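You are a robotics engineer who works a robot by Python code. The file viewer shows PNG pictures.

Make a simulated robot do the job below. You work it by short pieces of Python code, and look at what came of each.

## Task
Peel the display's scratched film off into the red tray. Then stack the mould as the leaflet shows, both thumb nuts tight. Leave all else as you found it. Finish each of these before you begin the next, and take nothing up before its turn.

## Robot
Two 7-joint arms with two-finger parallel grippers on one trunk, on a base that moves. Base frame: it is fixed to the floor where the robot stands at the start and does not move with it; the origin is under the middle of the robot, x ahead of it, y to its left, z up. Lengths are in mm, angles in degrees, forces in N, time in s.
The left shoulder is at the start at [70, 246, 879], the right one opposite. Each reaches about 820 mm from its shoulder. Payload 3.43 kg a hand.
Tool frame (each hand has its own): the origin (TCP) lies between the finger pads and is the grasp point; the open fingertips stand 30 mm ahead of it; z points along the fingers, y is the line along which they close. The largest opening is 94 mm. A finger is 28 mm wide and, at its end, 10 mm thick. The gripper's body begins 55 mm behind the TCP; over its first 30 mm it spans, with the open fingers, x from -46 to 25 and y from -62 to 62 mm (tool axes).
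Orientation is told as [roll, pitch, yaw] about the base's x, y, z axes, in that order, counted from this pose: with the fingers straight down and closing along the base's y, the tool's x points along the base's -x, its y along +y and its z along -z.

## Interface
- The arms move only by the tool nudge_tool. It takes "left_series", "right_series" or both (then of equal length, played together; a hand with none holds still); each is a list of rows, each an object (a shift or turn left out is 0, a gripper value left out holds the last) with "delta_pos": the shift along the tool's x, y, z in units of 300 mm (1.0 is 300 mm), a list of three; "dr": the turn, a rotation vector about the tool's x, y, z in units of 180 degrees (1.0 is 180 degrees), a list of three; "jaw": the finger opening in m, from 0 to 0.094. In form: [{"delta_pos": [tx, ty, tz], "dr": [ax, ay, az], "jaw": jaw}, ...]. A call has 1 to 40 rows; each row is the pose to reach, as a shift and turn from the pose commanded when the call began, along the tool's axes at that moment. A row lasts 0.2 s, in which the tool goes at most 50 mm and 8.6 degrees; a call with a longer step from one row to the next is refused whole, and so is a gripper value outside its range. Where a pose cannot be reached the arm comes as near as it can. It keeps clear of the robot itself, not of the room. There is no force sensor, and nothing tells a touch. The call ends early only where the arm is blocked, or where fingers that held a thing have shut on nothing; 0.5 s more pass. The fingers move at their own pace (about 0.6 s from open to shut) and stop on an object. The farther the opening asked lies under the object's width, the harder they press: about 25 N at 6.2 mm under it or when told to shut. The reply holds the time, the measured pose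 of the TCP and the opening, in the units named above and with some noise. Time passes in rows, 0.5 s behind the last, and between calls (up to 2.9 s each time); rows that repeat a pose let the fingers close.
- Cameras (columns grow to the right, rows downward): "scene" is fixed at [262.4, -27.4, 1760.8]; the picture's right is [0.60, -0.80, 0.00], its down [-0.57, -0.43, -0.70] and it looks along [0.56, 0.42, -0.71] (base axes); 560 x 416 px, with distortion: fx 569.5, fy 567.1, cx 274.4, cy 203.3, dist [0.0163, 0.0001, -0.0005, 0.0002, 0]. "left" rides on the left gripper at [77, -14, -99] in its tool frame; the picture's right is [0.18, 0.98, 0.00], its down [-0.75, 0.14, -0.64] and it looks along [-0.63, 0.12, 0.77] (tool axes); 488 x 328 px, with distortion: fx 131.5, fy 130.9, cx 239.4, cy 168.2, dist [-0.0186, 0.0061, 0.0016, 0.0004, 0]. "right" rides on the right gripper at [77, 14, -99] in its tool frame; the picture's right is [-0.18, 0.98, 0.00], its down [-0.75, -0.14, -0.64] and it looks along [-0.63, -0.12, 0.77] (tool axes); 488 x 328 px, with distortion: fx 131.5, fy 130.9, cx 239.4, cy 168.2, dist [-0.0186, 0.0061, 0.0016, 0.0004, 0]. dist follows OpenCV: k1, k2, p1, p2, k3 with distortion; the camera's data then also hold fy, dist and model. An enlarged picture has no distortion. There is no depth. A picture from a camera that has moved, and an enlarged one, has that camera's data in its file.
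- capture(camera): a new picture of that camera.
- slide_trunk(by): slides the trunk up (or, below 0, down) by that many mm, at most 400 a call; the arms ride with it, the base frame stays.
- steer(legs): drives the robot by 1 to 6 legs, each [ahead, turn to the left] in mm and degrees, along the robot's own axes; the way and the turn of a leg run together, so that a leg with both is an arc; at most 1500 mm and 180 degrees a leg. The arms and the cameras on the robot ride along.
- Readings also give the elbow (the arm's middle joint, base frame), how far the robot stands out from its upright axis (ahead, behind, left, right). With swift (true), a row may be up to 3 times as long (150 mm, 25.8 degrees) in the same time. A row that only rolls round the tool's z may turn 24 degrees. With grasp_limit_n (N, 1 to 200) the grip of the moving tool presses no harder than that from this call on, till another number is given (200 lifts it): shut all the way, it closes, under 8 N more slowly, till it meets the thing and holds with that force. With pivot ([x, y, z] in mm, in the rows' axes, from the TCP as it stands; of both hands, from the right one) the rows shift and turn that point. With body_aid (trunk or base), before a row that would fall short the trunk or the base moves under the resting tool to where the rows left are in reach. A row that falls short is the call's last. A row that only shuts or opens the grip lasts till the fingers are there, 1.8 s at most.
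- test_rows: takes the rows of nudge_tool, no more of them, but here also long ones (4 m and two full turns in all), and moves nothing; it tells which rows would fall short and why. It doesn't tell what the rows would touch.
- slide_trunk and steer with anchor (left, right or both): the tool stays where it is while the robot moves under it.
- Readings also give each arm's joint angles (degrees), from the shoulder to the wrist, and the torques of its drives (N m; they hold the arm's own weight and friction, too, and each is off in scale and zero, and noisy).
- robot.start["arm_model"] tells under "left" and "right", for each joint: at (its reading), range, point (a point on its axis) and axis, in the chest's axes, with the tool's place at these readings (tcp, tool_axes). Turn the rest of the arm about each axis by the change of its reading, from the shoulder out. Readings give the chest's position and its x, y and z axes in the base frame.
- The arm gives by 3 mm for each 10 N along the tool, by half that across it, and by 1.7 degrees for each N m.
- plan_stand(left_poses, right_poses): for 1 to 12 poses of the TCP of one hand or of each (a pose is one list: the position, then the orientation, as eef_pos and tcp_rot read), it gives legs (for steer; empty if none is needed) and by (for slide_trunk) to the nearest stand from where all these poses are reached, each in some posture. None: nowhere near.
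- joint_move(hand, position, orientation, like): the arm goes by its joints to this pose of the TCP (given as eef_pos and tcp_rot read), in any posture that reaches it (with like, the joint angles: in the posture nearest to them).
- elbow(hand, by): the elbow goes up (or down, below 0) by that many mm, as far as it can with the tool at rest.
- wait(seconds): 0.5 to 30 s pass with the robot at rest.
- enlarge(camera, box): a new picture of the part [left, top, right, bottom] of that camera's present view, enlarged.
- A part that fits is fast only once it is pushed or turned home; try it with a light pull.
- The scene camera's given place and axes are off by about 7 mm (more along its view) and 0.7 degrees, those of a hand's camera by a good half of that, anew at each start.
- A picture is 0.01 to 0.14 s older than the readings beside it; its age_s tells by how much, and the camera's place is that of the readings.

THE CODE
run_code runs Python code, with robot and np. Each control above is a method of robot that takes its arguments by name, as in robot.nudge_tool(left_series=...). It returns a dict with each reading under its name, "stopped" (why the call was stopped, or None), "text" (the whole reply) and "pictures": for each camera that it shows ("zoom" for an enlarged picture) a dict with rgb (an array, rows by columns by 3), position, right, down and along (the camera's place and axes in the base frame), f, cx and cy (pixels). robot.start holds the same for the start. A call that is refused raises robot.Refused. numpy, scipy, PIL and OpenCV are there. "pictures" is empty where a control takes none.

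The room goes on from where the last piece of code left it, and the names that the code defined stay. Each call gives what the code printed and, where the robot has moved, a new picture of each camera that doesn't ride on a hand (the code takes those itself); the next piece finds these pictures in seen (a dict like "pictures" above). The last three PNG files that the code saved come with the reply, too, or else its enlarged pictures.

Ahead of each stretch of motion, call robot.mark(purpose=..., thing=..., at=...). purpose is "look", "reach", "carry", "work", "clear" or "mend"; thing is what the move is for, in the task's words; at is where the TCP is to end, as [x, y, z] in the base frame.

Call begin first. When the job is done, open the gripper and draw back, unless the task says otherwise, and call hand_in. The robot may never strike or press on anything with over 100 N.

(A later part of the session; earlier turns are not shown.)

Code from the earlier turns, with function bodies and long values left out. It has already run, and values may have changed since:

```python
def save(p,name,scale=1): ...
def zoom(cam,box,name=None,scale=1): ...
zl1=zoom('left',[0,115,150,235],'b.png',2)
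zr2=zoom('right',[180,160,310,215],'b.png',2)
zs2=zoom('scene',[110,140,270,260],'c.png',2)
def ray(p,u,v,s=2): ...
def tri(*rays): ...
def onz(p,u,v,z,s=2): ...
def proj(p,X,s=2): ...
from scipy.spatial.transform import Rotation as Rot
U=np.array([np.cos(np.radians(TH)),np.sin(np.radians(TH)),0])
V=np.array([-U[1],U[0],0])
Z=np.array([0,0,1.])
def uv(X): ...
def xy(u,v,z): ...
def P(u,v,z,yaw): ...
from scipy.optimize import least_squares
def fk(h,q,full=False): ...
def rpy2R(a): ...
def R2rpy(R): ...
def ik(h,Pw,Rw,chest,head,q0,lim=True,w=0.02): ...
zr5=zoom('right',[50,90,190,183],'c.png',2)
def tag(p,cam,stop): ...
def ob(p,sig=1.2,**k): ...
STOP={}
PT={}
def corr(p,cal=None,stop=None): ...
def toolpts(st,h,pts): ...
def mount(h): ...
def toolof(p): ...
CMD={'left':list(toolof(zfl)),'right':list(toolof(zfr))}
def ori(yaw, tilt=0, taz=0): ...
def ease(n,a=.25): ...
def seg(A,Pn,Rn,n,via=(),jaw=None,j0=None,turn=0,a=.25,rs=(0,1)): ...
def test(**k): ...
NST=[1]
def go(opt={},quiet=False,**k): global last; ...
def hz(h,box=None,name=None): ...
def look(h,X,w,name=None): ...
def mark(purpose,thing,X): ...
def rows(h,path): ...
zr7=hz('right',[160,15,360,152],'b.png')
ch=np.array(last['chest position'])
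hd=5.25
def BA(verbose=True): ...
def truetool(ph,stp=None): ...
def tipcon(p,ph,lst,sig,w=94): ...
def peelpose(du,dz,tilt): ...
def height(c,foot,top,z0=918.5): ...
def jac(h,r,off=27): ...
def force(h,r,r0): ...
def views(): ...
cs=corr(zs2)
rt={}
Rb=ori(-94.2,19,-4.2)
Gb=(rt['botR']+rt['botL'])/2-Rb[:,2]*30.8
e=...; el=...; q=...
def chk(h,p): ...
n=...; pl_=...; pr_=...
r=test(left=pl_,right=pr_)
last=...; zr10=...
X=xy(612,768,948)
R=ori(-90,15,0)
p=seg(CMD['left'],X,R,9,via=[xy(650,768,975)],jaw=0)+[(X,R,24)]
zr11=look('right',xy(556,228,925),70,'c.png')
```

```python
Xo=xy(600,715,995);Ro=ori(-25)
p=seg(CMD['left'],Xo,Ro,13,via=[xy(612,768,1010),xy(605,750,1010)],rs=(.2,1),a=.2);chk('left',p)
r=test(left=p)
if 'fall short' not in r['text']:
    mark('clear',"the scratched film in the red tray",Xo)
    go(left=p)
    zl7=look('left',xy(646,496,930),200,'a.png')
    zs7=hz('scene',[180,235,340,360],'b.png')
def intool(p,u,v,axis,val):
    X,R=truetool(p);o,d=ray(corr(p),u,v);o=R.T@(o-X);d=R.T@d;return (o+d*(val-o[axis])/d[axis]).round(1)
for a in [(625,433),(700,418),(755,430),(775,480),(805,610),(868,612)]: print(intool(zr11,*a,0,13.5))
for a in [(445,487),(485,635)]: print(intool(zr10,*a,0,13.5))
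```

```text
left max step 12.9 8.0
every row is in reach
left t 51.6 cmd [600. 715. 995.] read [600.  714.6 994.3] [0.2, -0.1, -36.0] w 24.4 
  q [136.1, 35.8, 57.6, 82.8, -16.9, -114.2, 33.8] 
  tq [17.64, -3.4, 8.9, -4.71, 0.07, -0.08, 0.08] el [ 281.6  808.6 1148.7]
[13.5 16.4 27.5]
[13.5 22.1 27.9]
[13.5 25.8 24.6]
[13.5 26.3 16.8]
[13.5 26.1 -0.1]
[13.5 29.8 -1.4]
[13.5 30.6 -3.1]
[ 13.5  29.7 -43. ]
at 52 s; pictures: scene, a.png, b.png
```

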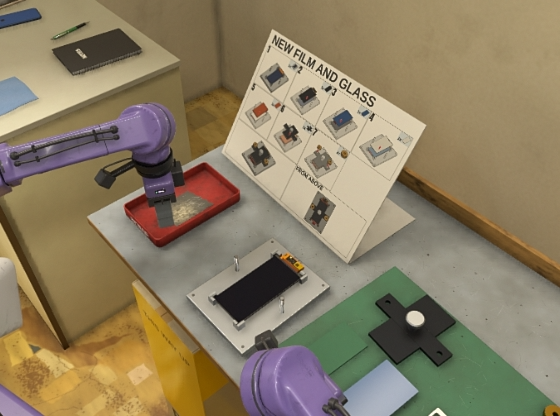

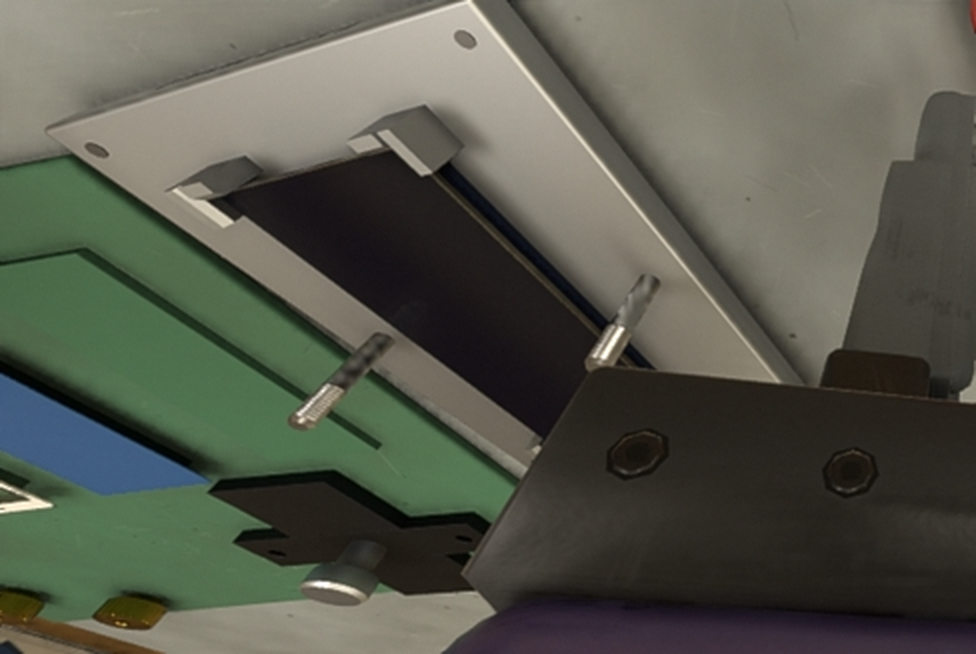

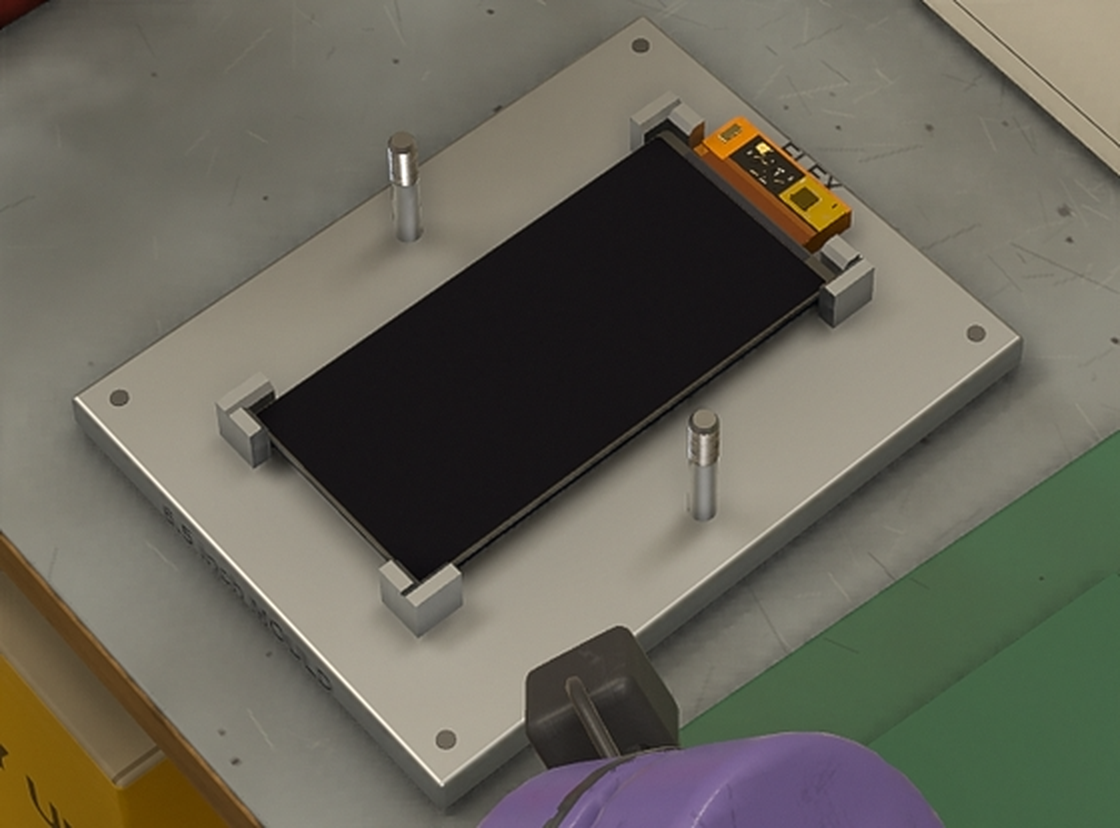

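```python
ob(zr10,1.5,bNL=(319,273),bNR=(350,465),bFL=(715,160),bFR=(670,358),gFL=(659,432),gFR=(632,548),pFL=(622,609),n1=(806,539),n2=(736,630),h2=(838,247),rtopR=(316,442),rtopL=(301,381),rbotR=(318,419),rbotL=(304,359),rrL=(333,349),rrR=(343,411))
ob(zr11,4,bNR=(582,562),rtopR=(464,485),rtopL=(423,276),rbotR=(470,405),rbotL=(428,207),rrL=(523,179),rrR=(555,378))
ob(zr7,2,rtopR=(420,635),rtopL=(375,641),rbotR=(418,605),rbotL=(373,612),rrL=(369,594),rrR=(416,586))
ob(zl1,2,rtopR=(518,262),rtopL=(582,279));ob(zr2,2,rtopR=(720,357),rtopL=(776,360));ob(zr5,2,rtopR=(644,146),rrR=(671,173),rrL=(725,181))
ob(zs7,NL2=(119,398),NR2=(446,739.5),FR2=(976,333),FL2=(641,45),sL2=(402,142),sR2=(704,419))
ob(zl7,1.5,NL2=(465,39),NR2=(97,150),sL2=(597,362),sR2=(300,422),h1=(463,538),h2=(277,553))
BA([n for n in 'NL2 NR2 sL2 sR2 bNL bNR bFL bFR gNL gNR gFL gFR pFL pNL pNR n1 n2 h1 h2 rtopR rtopL rbotR rbotL rrL rrR sp1 tL'.split()])
X,R=truetool(zr11);print(uv(X),uv(truetool(zr10)[0]),uv(CMD['right'][0]),R2rpy(R),R2rpy(CMD['right'][1]))
for n in 'rtopR rtopL rbotR rbotL'.split(): print(n,R.T@(PT[n]-X))
```

```text
scene [-1.02  0.87 -2.59  0.12  0.15 -0.08] [2.09 1.94 1.75 0.1  0.13 0.08]
left [-2.13 -2.72  2.68 -0.48 -0.1   0.48] [0.4  1.03 1.37 0.11 0.09 0.08]
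right [ 2.4  -2.08  1.87 -0.53 -0.14 -0.32] [0.35 1.01 1.27 0.09 0.08 0.08]
L0 [ 0.58 -0.43 -0.6  -0.01 -0.    0.02]
L1 [ 0.47  0.16  0.4  -0.03  0.06  0.03]
L15 [-0.17 -0.57 -0.63  0.02 -0.05  0.06]
L3 [ 0.38 -0.53  0.9   0.03  0.02 -0.07]
R0 [ 0.69  0.61 -0.37 -0.09  0.02 -0.  ]
R1 [-1.17 -0.8   0.93  0.11  0.02  0.02]
R13 [ 1.04  0.09  0.31 -0.03  0.02  0.01]
R14 [ 0.06 -0.06  0.09  0.    0.   -0.  ]
R2 [ 0.02  1.03 -0.74 -0.04 -0.08 -0.03]
tip [13.46 47.9  28.47] [0.24 0.36 1.54]
sp1 [512.8 463.4 903.2] [0.51 0.45 1.61]
tL [650.6 530.4 927.2] [0.64 0.57 1.64]
gNR [555.8  86.1 917.5] [0.77 0.86 1.72]
gNL [560.3 156.9 917.4] [0.73 0.74 1.7 ]
gFL [709.1 146.  917.4] [0.75 0.77 1.72]
gFR [703.9  75.2 918.2] [0.79 0.94 1.77]
bNR [561.9 193.1 916.8] [0.61 0.67 1.69]
bNL [566.9 262.2 916.7] [0.61 0.56 1.7 ]
bFL [713.7 251.2 916.5] [0.74 0.66 1.7 ]
bFR [708.2 182.3 917.4] [0.73 0.73 1.71]
n1 [828.4  23.8 926.3] [1.21 1.25 1.84]
n2 [801.2 -49.7 923.7] [2.82 4.71 2.83]
pFL [700.4  30.7 921.7] [0.82 1.08 1.79]
h2 [786.9 200.8 916.5] [1.01 0.92 1.74]
pNL [551.7  41.9 921.5] [0.82 0.91 1.78]
pNR [547.9 -27.2 922.5] [0.98 1.33 2.08]
h1 [800.7 324.5 917.2] [0.98 1.04 1.77]
rtopR [547.7 218.1 934.1] [0.57 0.6  1.67]
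rtopL [549.2 239.6 933.6] [0.58 0.57 1.68]
rbotR [553.9 217.5 917.7] [0.61 0.78 1.96]
rbotL [555.2 239.3 916.9] [0.6 0.7 2. ]
rrL [565.4 238.8 917.5] [0.6  0.7  1.92]
rrR [563.8 216.5 917.6] [0.61 0.78 1.9 ]
NL2 [552.  565.5 917.3] [0.65 0.61 1.68]
NR2 [551.9 425.8 917.6] [0.58 0.57 1.67]
sL2 [646.8 557.8 956.6] [0.71 0.64 1.66]
sR2 [646.8 434.3 957.5] [0.64 0.6  1.64]
rms 0.7902218812264976 [('R0', 'tabR', np.float64(2.5)), ('R0', 'sL', np.float64(2.3)), ('L3', 'tabR', np.float64(2.3))]
[ 526.1  229.9 1000.3] [ 526.5  229.1 1000.6] [526.7 230.2 999.3] [  18.93   -0.09 -105.47] [  19.    -0.  -105.5]
rtopR [-10.04  -0.28  69.99]
rtopL [11.46 -0.46 70.39]
rbotR [-10.2    0.26  87.49]
rbotL [11.6  -0.25 88.05]
at 52 s; pictures: none, as the robot has not moved
```

```python
Tb=CMD['right'][0]+Rb@np.array([0.7,-0.1,87.7])   # tab root in commanded coordinates
Rb2=ori(-94.2,20,-4.2); Gb=Tb-Rb2[:,2]*(28.5+3.2)
mark('reach',"the new film's red tab",Gb)
go(right=seg(CMD['right'],Gb,Rb2,7,jaw=16,a=.4)+[(Gb,Rb2,16),(Gb,Rb2,0)])
zr12=look('right',xy(620,225,920),230,'a.png')
mark('carry',"the new film",Gb+40*Z)
go(right=seg(CMD['right'],Gb+40*Z+4*U,Rb2,6,jaw=0,a=.4))
zr13=look('right',xy(620,225,945),230,'b.png')
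hz('scene',[300,300,456,416],'c.png');
```

```text
right t 53.9 cmd [544.4 229.6 946.1] read [544.5 229.8 947.1] [20.3, 0.0, -105.4] w 0.2 
  q [147.7, 72.1, 66.8, 142.9, 65.4, 118.3, -42.3] 
  tq [8.61, -4.88, 5.71, -4.88, -0.22, -0.2, 0.08] el [ 429.   -93.2 1072.7]
right t 55.5 cmd [548.4 229.6 986.1] read [547.5 229.3 987.1] [20.2, 0.0, -105.4] w 0.2 
  q [151.5, 69.1, 68.9, 137.3, 68.4, 122.6, -47.3] 
  tq [8.77, -5.54, 5.73, -6.14, -0.22, -0.18, 0.0] el [ 426.8  -84.3 1086.7]
at 56 s; pictures: scene, a.png, b.png, c.png
```

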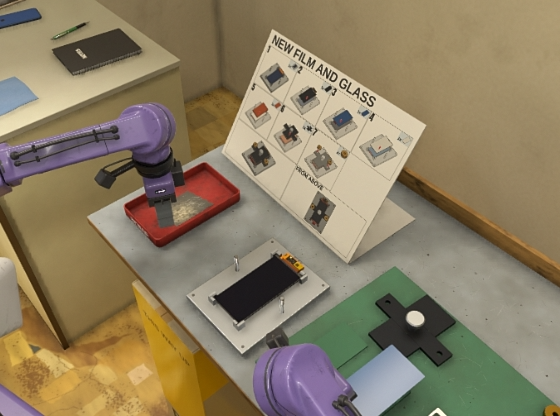

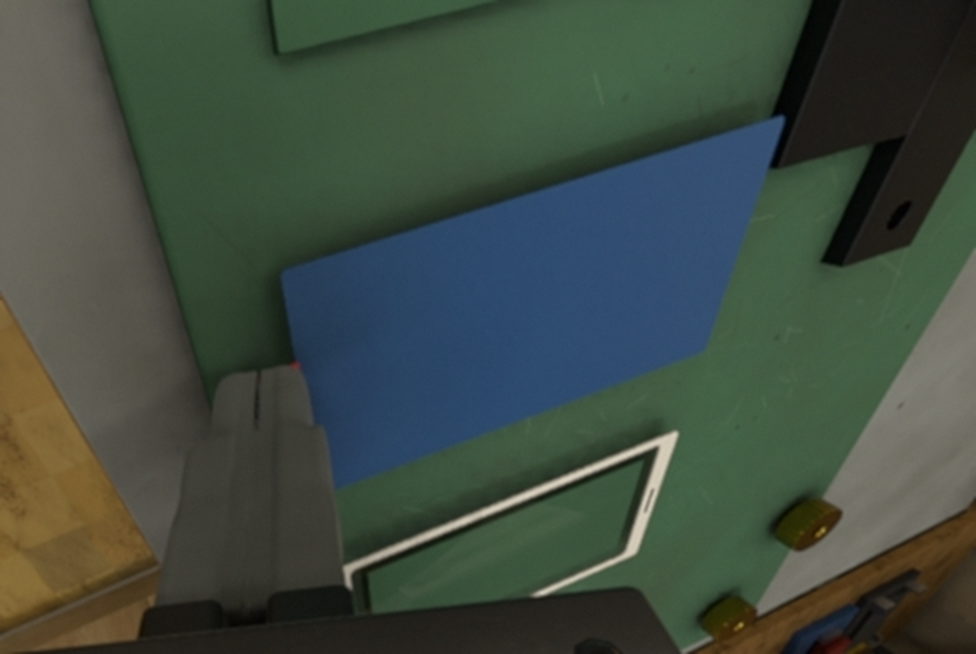

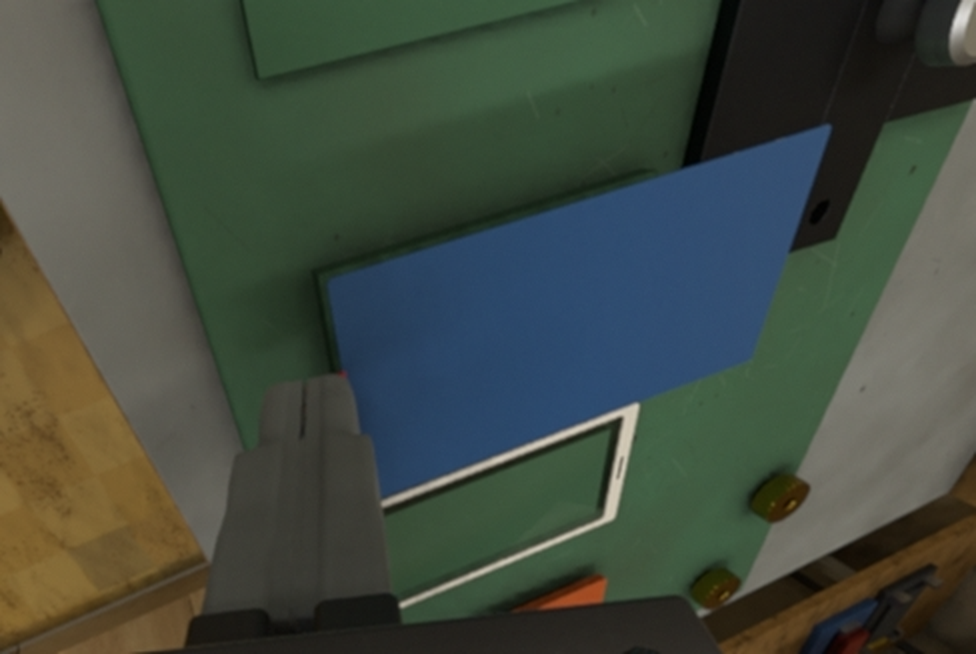

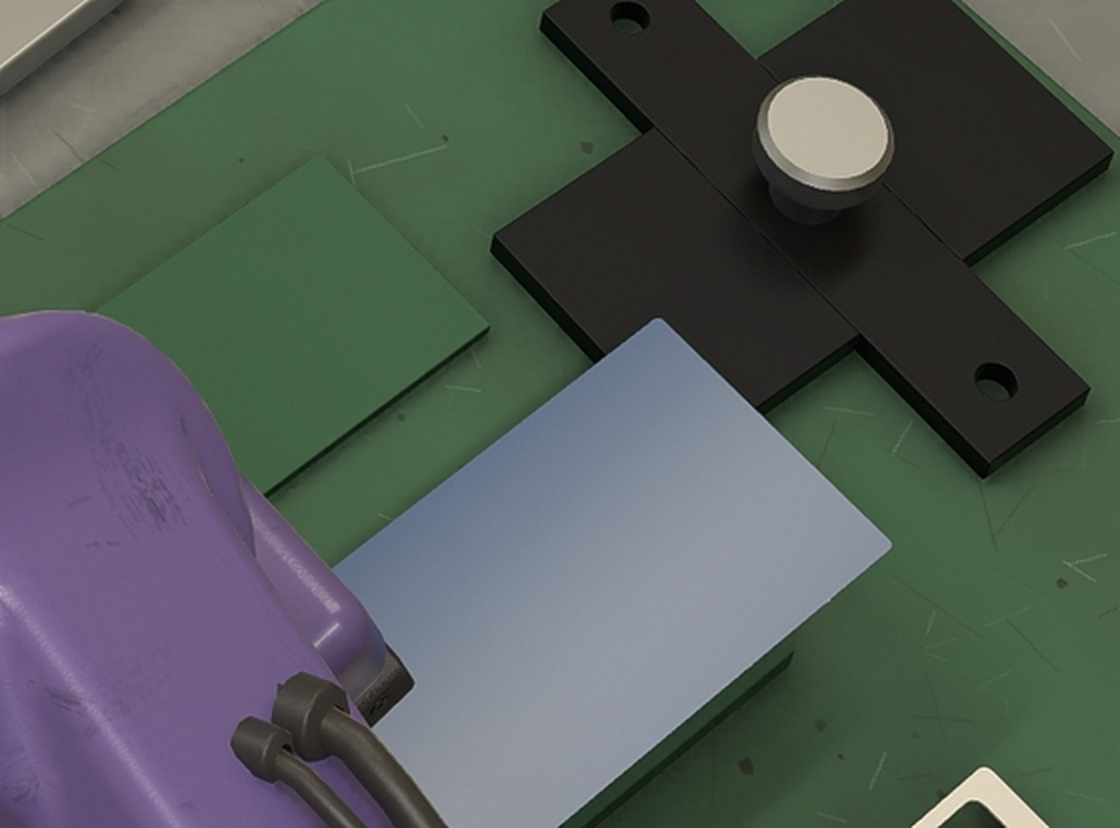

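```python
zs8=hz('scene',[300,300,456,416])
X,R=truetool(zr13)
print('tri',[ (uv(t[0]),t[1]) for t in (tri(ray(corr(zr13),831,123),ray(corr(zs8),659,316)),tri(ray(corr(zr13),752,360),ray(corr(zs8),894,546)))])
def fitrect(obs,L,W,c0,prior=None):
    # obs: (camera, (sx,sy), pixel, sigma); pose in the table frame: centre, yaw, pitch, roll
    B=np.array([U,V,Z]).T
    def pts(x,s): return B@(x[:3]+Rot.from_euler('ZYX',x[3:],degrees=True).apply([s[0]*L/2,s[1]*W/2,s[2] if len(s)>2 else 0]))
    def f(x): return np.r_[np.concatenate([(proj(c,pts(x,s))-a)/g for c,s,a,g in obs]),(x-c0)/(prior if prior is not None else [50,50,50,10,10,10])]
    s=least_squares(f,np.array(c0,float)); print('fit',s.x,'sd',np.sqrt(np.diag(np.linalg.inv(s.jac.T@s.jac))),'res',s.fun[:-6].round(1))
    return B@s.x[:3],B@Rot.from_euler('ZYX',s.x[3:],degrees=True).as_matrix()
c=corr(zr13);cs=corr(zs8)
Cf,Rf=fitrect([(c,(1,1),(831,123),1.5),(c,(1,-1),(752,360),1.5),(c,(-1,1),(328,279),1.5),(cs,(1,1),(659,316),4),(cs,(1,-1),(894,546),4)],147,69.3,[642,222,957,-4.2,0,0],[50,50,2,10,10,1.5])
inC=R.T@(Cf-X);inR=R.T@Rf
MC=(onz(corr(zs7),119,398,917.4)+onz(corr(zs7),446,739.5,917.4)+onz(corr(zs7),976,333,917.4)+onz(corr(zs7),641,45,917.4))/4
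print([uv(onz(corr(zs7),*a,917.4)) for a in[(119,398),(446,739.5),(976,333),(641,45)]],uv(MC),uv(X),uv(CMD['right'][0]))
B=np.array([U,V,Z]).T
RM=Rot.from_euler('z',0.1,degrees=True).as_matrix()@B
Rg=RM@inR.T; Xg=np.r_[MC[:2],927.5]-Rg@inC
print(uv(Xg),R2rpy(Rg))
```

```text
tri [(array([717.5, 252.1, 959.1]), [0.1, 0.1]), (array([712.3, 182.7, 959.8]), [0.6, 0.6])]
fit [642.21 222.78 959.03  -4.21  -0.12  -0.58] sd [0.56 0.43 1.09 0.22 0.6  0.5 ] res [ 0.   0.2 -0.6 -0.2 -0.3 -0.   0.5 -0.2  0.4 -1.1]
[array([551.9, 565.5, 917.4]), array([551.8, 425.9, 917.4]), array([741.5, 426.1, 917.4]), array([741.8, 565.6, 917.4])] [646.7 495.8 917.4] [548.1 229.3 987.1] [548.4 229.6 986.1]
[552.5 494.9 955.7] [  19.95    0.51 -101.1 ]
at 56 s; pictures: 141_zoom.png
```

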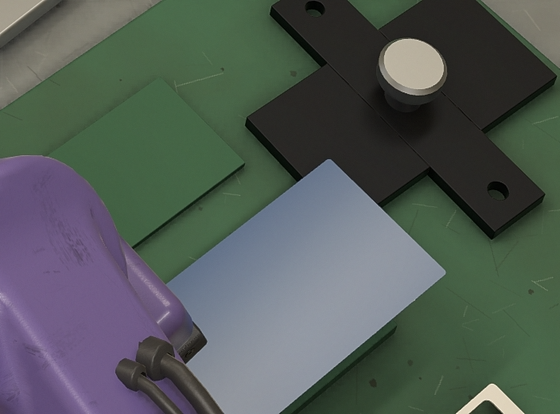

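```python
def spl(A,wps,Rn,n,jaw=None,a=.25,rs=(0,1),turn=0,rad=25):
    # polyline with rounded corners, eased along its length
    P_=[np.array(A[0],float)]+[np.array(w,float) for w in wps]; pts=[P_[0]]
    for i in range(1,len(P_)-1):
        d0=P_[i-1]-P_[i];d1=P_[i+1]-P_[i];l0=np.linalg.norm(d0);l1=np.linalg.norm(d1)
        r_=rad[i-1] if hasattr(rad,'__len__') else rad
        a0=P_[i]+d0/l0*min(r_,l0/2);a1=P_[i]+d1/l1*min(r_,l1/2)
        pts+=[(1-t)**2*a0+2*t*(1-t)*P_[i]+t*t*a1 for t in np.linspace(0,1,12)]
    pts=np.array(pts+[P_[-1]]); L=np.r_[0,np.cumsum(np.linalg.norm(np.diff(pts,axis=0),axis=1))]
    base=seg(A,P_[-1],Rn,n,jaw=jaw,a=a,rs=rs,turn=turn)
    return [(np.array([np.interp(s*L[-1],L,pts[:,k]) for k in range(3)]),b[1],jaw) for s,b in zip(ease(n,a),base)]
OFF=xy(-0.4,-0.5,1.0)
Rg=rpy2R([19.9,0.2,-101.15]); Xh=Xg-OFF+10*Z
p=spl(CMD['right'],[xy(552,380,1012),Xh+47*Z,Xh],Rg,15,jaw=0,a=.4,rad=[60,24]);chk('right',p)
r=test(right=p)
if 'fall short' not in r['text']:
    mark('carry',"the new film, onto the display",Xg)
    go(right=p)
    zr14=look('right',xy(625,496,935),250,'a.png')
    zl8=look('left',xy(620,496,930),150,'b.png')
    zs9=hz('scene',[195,240,325,337],'c.png')
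```

```text
right max step 34.0 0.5
every row is in reach
right t 59.1 cmd [552.9 495.4 964.7] read [553.4 493.7 967.1] [19.9, 0.0, -101.2] w 0.2 
  q [131.3, 14.9, 78.9, 102.3, 76.7, 104.4, -23.5] 
  tq [12.93, 2.83, 6.77, -6.25, -0.27, -0.21, 0.06] el [ 510.7  161.6 1162.9]
at 59 s; pictures: scene, a.png, b.png, c.png
```

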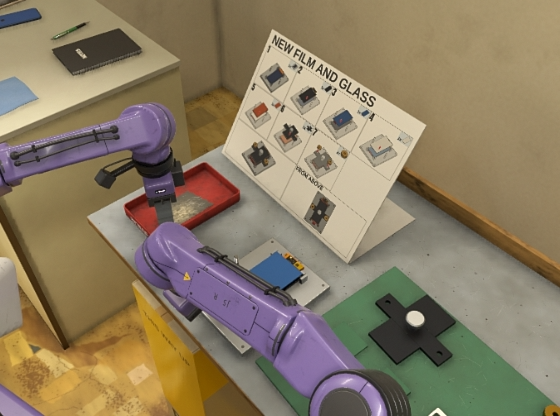

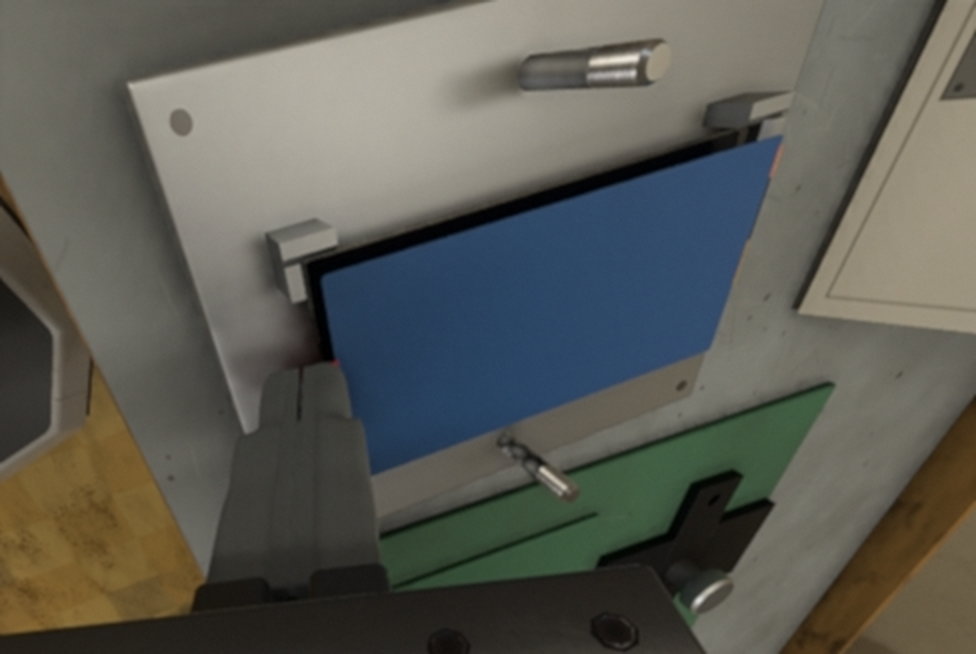

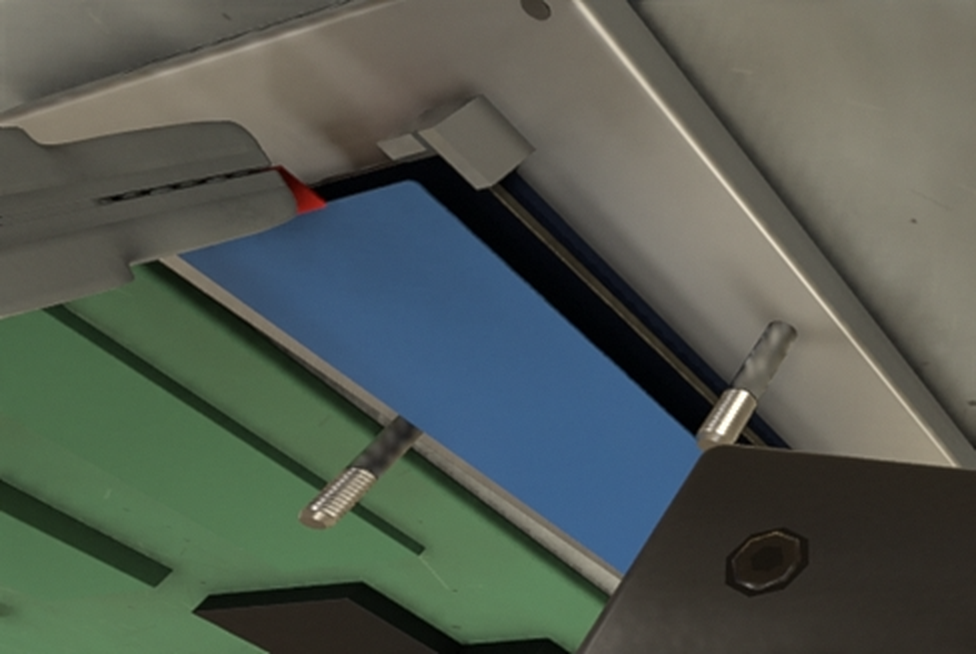

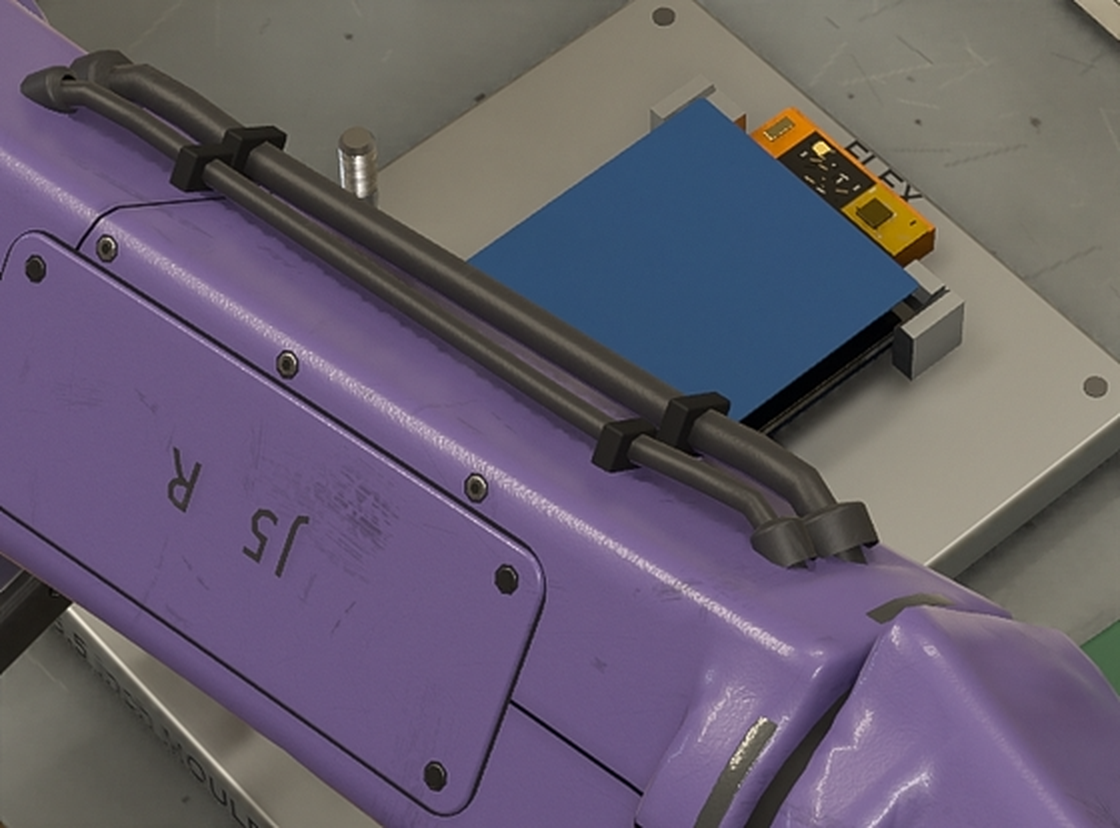

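```python
ZM=917.4
MP={n:onz(corr(zs7),*a,z) for n,a,z in[('NL',(119,398),ZM),('NR',(446,739.5),ZM),('FR',(976,333),ZM),('FL',(641,45),ZM)]}
MC=np.mean(list(MP.values()),axis=0);MP['sL']=MC+RM@[0,61.8,40];MP['sR']=MC+RM@[0,-61.8,40]
print(uv(onz(corr(zs7),402,142,957.4)),uv(onz(corr(zs7),704,419,957.4)),uv(MP['sL']),uv(MP['sR']))
for n in('sp1','sp2','h1','h2'): MP[n]=PT[n]
def loc(p,sig=1.2,**k):
    def f(x):
        c=corr(p,None,{p['stop']:x}); return np.r_[np.concatenate([(proj(c,MP[n])-a)/sig for n,a in k.items()]),x/[.8,.8,.8,.1,.1,.1]]
    s=least_squares(f,np.zeros(6)); STOP[p['stop']]=s.x; X,R=truetool(p)
    print(p['stop'],s.x,'res',s.fun[:-6].round(1),'tool',uv(X),R2rpy(R),'cmd',uv(CMD[p['cam']][0]),R2rpy(CMD[p['cam']][1])); return corr(p)
def same(p,ref):
    c=corr(ref); c.update({k:p[k] for k in('f','cx','cy','rgb')}); return c
c=loc(zr14,NL=(181,122),sL=(657,60),FR=(682,386),sp1=(171,478),sp2=(168,457),sR=(570,493),h1=(714,500))
cl=same(zl8,zl7);print(proj(cl,MP['NL']),proj(cl,MP['sR']));cs=corr(zs9);print(proj(cs,MP['FL']),proj(cs,MP['FR']))
Cf,Rf=fitrect([(c,(1,1),(781,134),1.5),(c,(1,-1),(710,350),1.5),(c,(-1,1),(322,275),1.5),(cs,(1,1),(704,96),3),(cs,(1,-1),(921,287),3),(cl,(-1,1),(414,178),2)],147,69.3,[646,496,938,0,0,0])
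print(uv(MC))
```

```text
[646.5 557.4 957.4] [646.9 434.3 957.4] [646.6 557.6 957.4] [646.9 434.  957.4]
R18 [-1.12  0.11  0.02 -0.02 -0.02 -0.02] res [-0.6 -0.8 -0.9  0.7 -0.1 -0.5 -0.1 -0.2  0.2 -0.4  1.5  1.4  0.2 -0.4] tool [552.2 494.3 966.9] [  19.89   -0.02 -101.26] cmd [552.9 495.4 964.7] [  19.9     0.2  -101.15]
[536.31   7.92] [316.42 519.29]
[664.16  15.82] [1095.03  386.25]
fit [646.69 494.23 937.8   -0.06  -0.27  -0.67] sd [0.3  0.29 0.48 0.2  0.29 0.55] res [ 0.5  0.2 -0.3  0.  -0.3  0.5 -0.7  1.3 -0.7 -0.5  0.6  0.8]
[646.7 495.8 917.4]
at 59 s; pictures: none, as the robot has not moved
```

```python
def adjust(h,C,d,yaw=0,pitch=0,roll=0):
    D=B@Rot.from_euler('ZYX',[yaw,pitch,roll],degrees=True).as_matrix()@B.T
    return C+xy(*d)+D@(CMD[h][0]-C),D@CMD[h][1]
X,R=adjust('right',Cf,(0,1.5,-10.2),0.15,0.1,0.4)
r0=last
mark('carry',"the new film, onto the display",X)
go(right=seg(CMD['right'],X,R,5,via=[X+6*Z],jaw=0,a=.4))
print(force('right',last,r0))
zr15=look('right',xy(625,496,925),250,'a.png')
zl9=look('left',xy(620,496,930),150,'b.png')
zs10=hz('scene',[250,240,320,292],'c.png')
```

```text
right t 60.4 cmd [553.  496.5 954.7] read [552.6 496.  957.2] [20.0, 0.7, -101.2] w 0.2 
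  q [130.2, 15.2, 78.8, 103.4, 75.9, 102.9, -21.6] 
  tq [11.89, 1.48, 5.96, -4.83, 0.17, -0.19, 0.19] el [ 514.3  156.7 1162.2]
[ 1.08 -0.88  4.21]
at 60 s; pictures: scene, a.png, b.png, c.png
```

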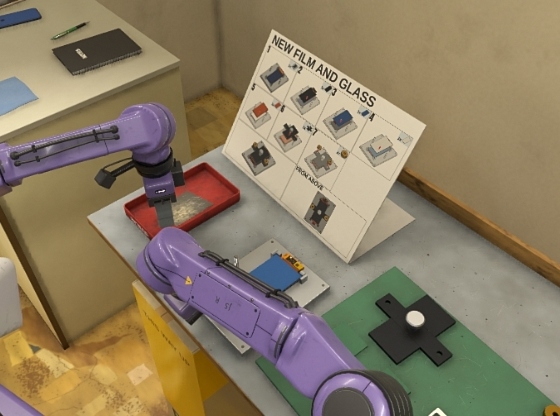

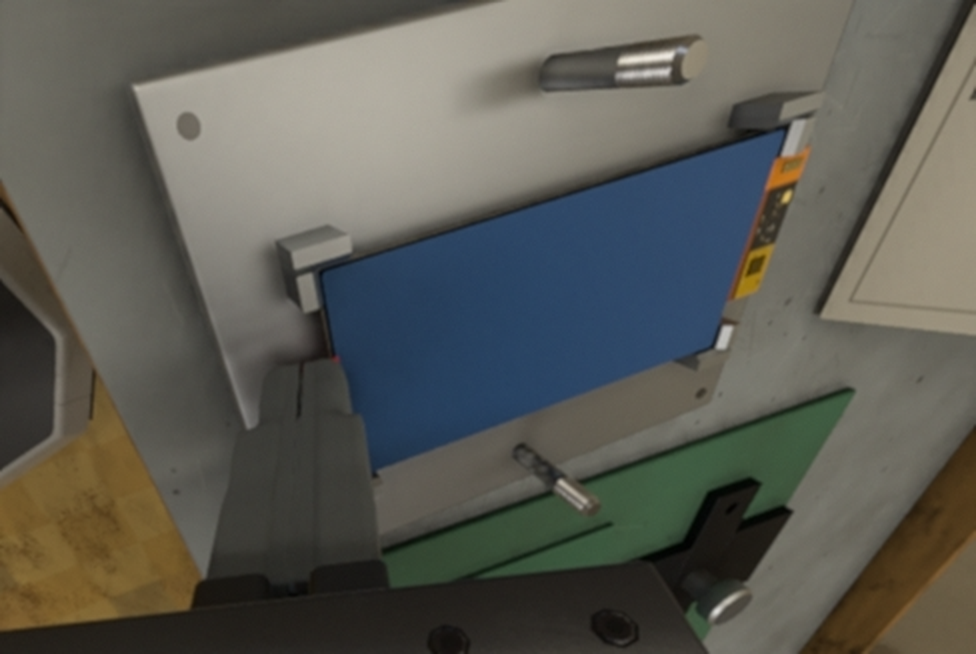

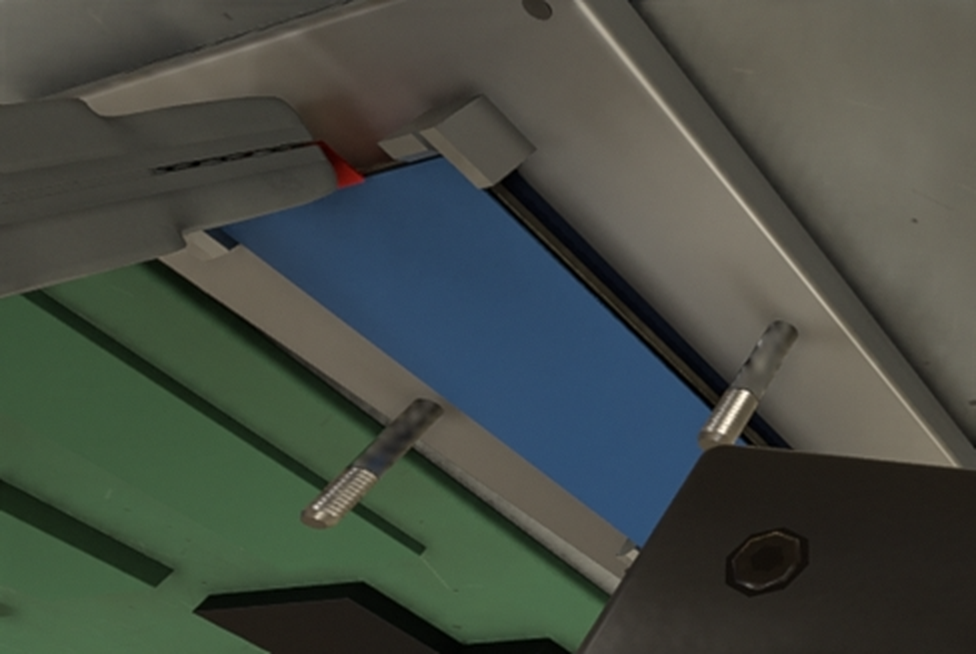

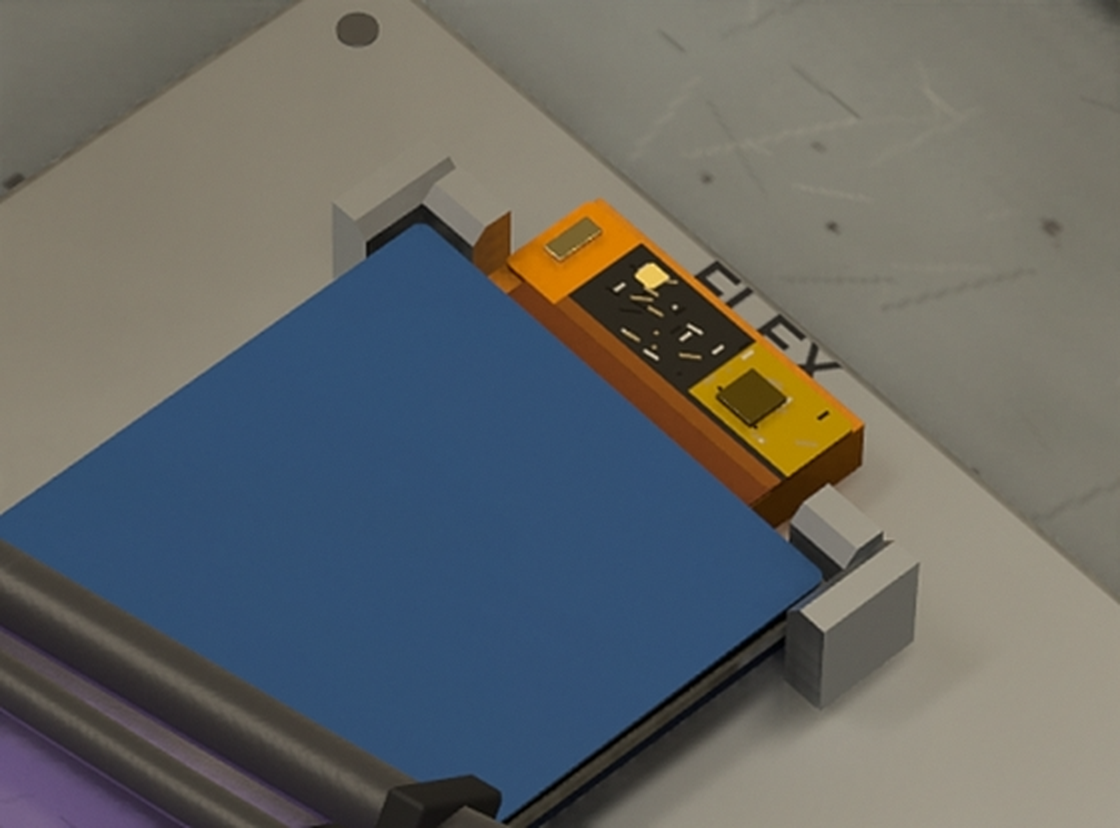

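```python
X0,R0_=CMD['right']
Cg=np.mean([PT[n] for n in('gNL','gNR','gFL','gFR')],axis=0);print(uv(Cg))
Rgl=ori(-184.2); Xpre=np.r_[Cg[:2],975]
p1=[(X0,R0_,14)]+seg(CMD['right'],X0-R0_[:,2]*28,R0_,3,jaw=14,a=.5)
pall=[(X0,R0_,14)]+spl(CMD['right'],[X0-R0_[:,2]*65,np.r_[Cg[:2],1020],Xpre],Rgl,21,a=.25,rs=(.1,.95),rad=[32,22])
pall=[(a,b,14 if i<9 else 90) for i,(a,b,c) in enumerate(pall)];chk('right',pall)
r=test(right=pall)
if 'fall short' not in r['text']:
    mark('clear',"the new film",X0-R0_[:,2]*30)
    go(right=pall[:1],quiet=True)
    mark('reach',"the glass",np.r_[Cg[:2],942])
    go(right=pall[1:])
    zr16=look('right',Cg+10*U,290,'a.png')
    zl9=look('left',xy(620,496,930),150,'b.png')
    zs11=hz('scene',[195,240,325,337],'c.png')
```

```text
[632.3 116.  917.6]
right max step 30.6 7.2
every row is in reach
right t 65.5 cmd [632.3 116.  975. ] read [632.7 116.4 976. ] [0.0, -0.3, 164.7] w 90.1 
  q [152.4, 78.6, 54.8, 113.3, 55.9, 141.7, 0.1] 
  tq [9.43, -8.51, 7.52, -2.95, 0.09, -0.14, 0.07] el [ 416.5 -111.5 1041.5]
at 66 s; pictures: scene, a.png, b.png, c.png
```

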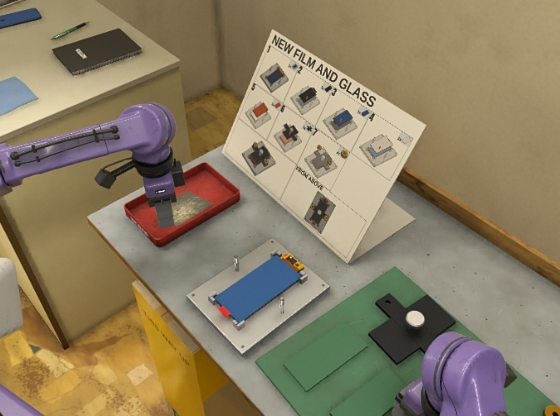

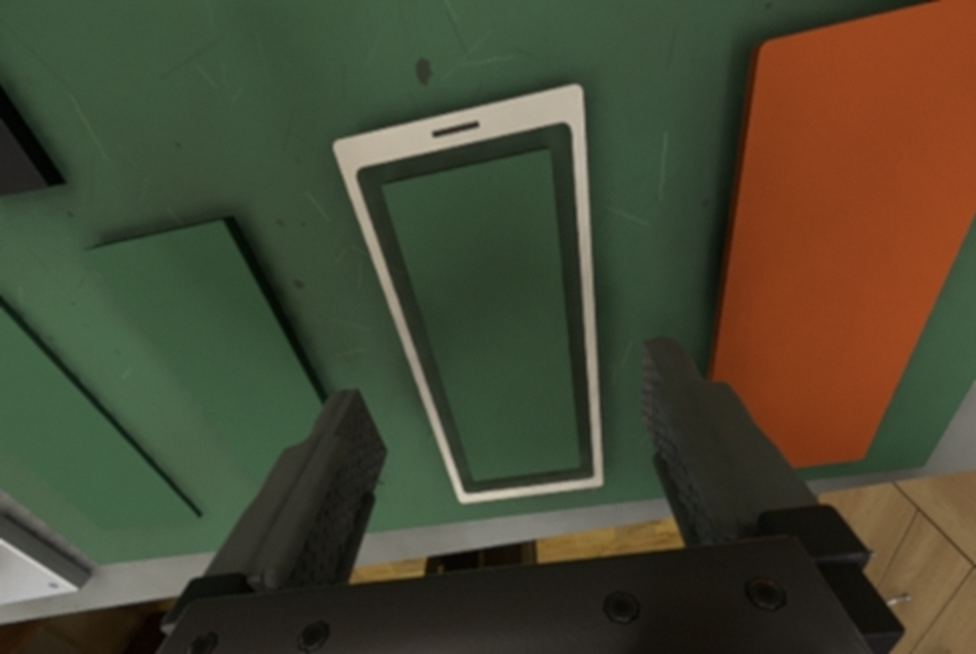

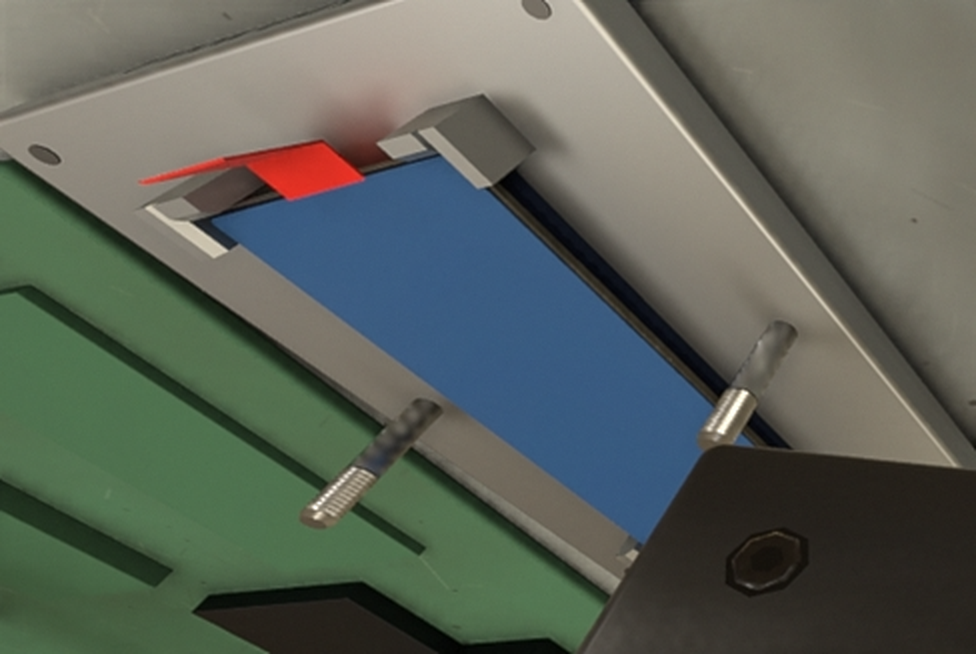

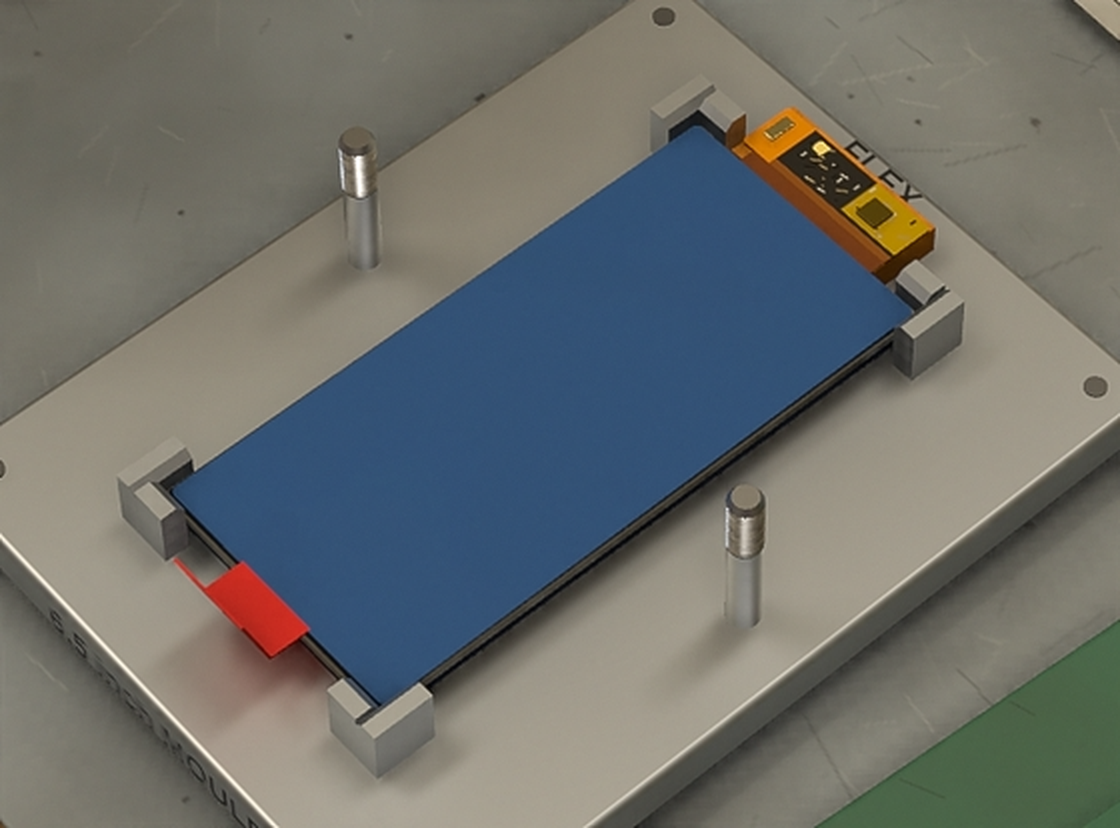

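```python
for n in 'gNL gNR gFL gFR pFL pNL pNR n1 n2'.split(): MP[n]=PT[n]
c=loc(zr16,2,gFL=(331,143),gFR=(582,82),gNR=(603,487),gNL=(460,504),pFL=(761,42),pNR=(866,458),NR=(54,586))
Cf,Rf=fitrect([(c,(1,1),(331,143),1.5),(c,(1,-1),(582,82),1.5),(c,(-1,1),(460,504),1.5),(c,(-1,-1),(603,487),1.5)],149,71,[632,116,917.5,-4,0,0],[50,50,50,10,.05,.05])
X,R=truetool(zr16);print(R.T@(Cf-X))
cs=corr(zs11)
print([uv(onz(cs,*a,927.5)) for a in[(172,491),(695,123),(377,706),(912,313)]])
cl=same(zl9,zl7)
print('film top',[uv(tri(ray(cs,*a),ray(cl,*b))[0]) for a,b in[((244,561),(365,180)),((308,630),(287,199))]],'bracket top',[uv(tri(ray(cs,*a),ray(cl,*b))[0]) for a,b in[((118,475),(435,127)),((177,437),(490,185))]])
look('right',PT['gFR'],60,'a.png');look('left',PT['gNL']+40*U,40,'b.png');
```

```text
R21 [-1.28 -0.41 -0.15  0.05 -0.1  -0.02] res [-0.4 -0.1 -1.1  0.6 -0.4 -1.3  0.2 -0.3  1.3 -0.5 -1.5  0.6 -0.1  0.5] tool [631.1 115.7 975.5] [ -0.08  -0.14 164.57] cmd [632.3 116.  975. ] [  0.    0.  164.5]
fit [632.25 115.63 918.48  -4.28   0.    -0.  ] sd [0.22 0.28 0.65 0.19 0.05 0.05] res [-0.3 -0.5 -0.   0.5  0.4  0.2  0.1 -0.3]
[ 1.3   0.1  56.97]
[array([573.2, 529.9, 927.5]), array([720.3, 531.1, 927.5]), array([572.2, 461.3, 927.5]), array([720. , 461. , 927.5])]
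film top [array([573.5, 506. , 928. ]), array([572.8, 484.1, 928.2])] bracket top [array([565.5, 537.8, 931.9]), array([580.4, 537.2, 932.1])]
at 66 s; pictures: a.png, b.png
```

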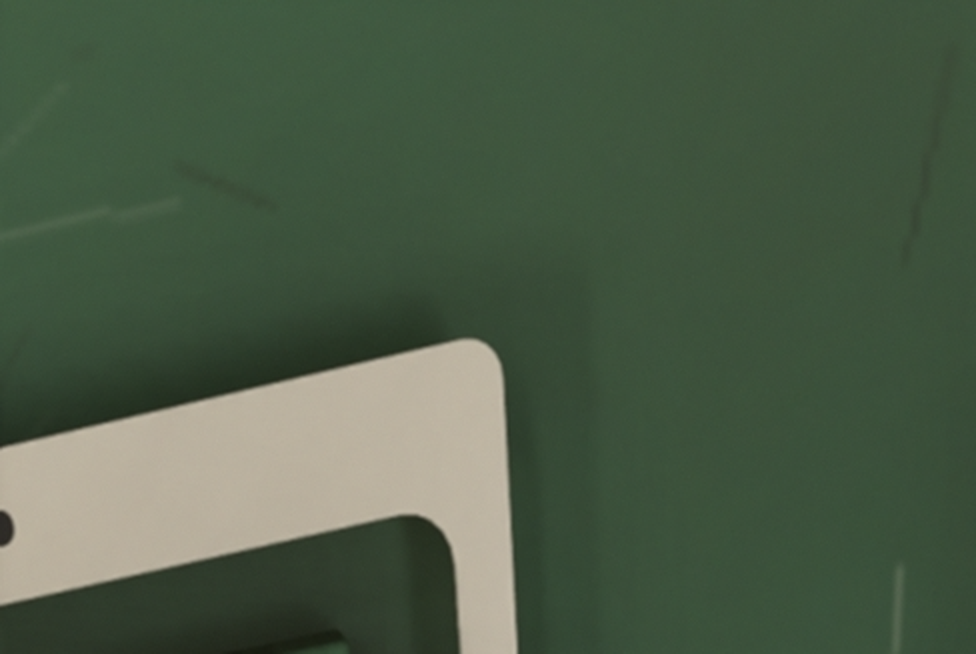

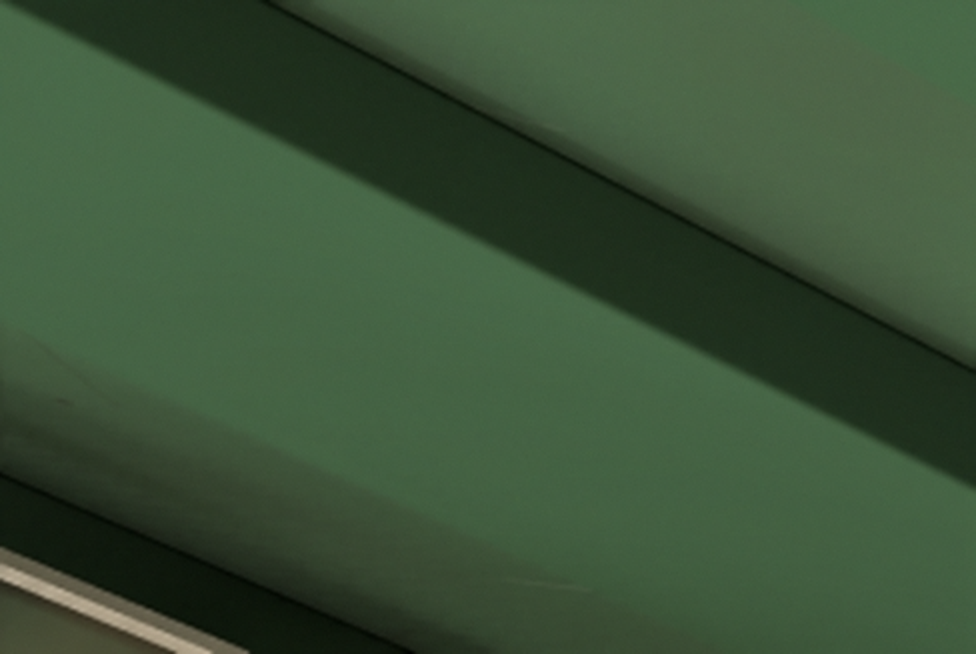

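```python
Xg=CMD['right'][0]+Rgl@np.array([1.2,0.1,32.8]);Rgl=ori(-184.25)
mark('reach',"the glass",Xg)
go(dict(grasp_limit_n=10),right=seg(CMD['right'],Xg,Rgl,5,jaw=82,a=.4)+[(Xg,Rgl,82),(Xg,Rgl,0)])
zr17=hz('right',[100,10,400,212],'a.png')
look('left',Xg-25*Z+35*V,50,'b.png');
```

```text
right t 67.8 cmd [633.5 115.9 942.2] read [633.4 114.8 943.4] [0.0, -0.1, 164.2] w 70.9 
  q [149.3, 81.4, 54.0, 116.4, 56.4, 136.2, 4.7] 
  tq [8.99, -8.8, 7.84, -2.91, 0.1, -0.06, 0.08] el [ 415.1 -118.1 1028.5]
at 68 s; pictures: scene, a.png, b.png
```

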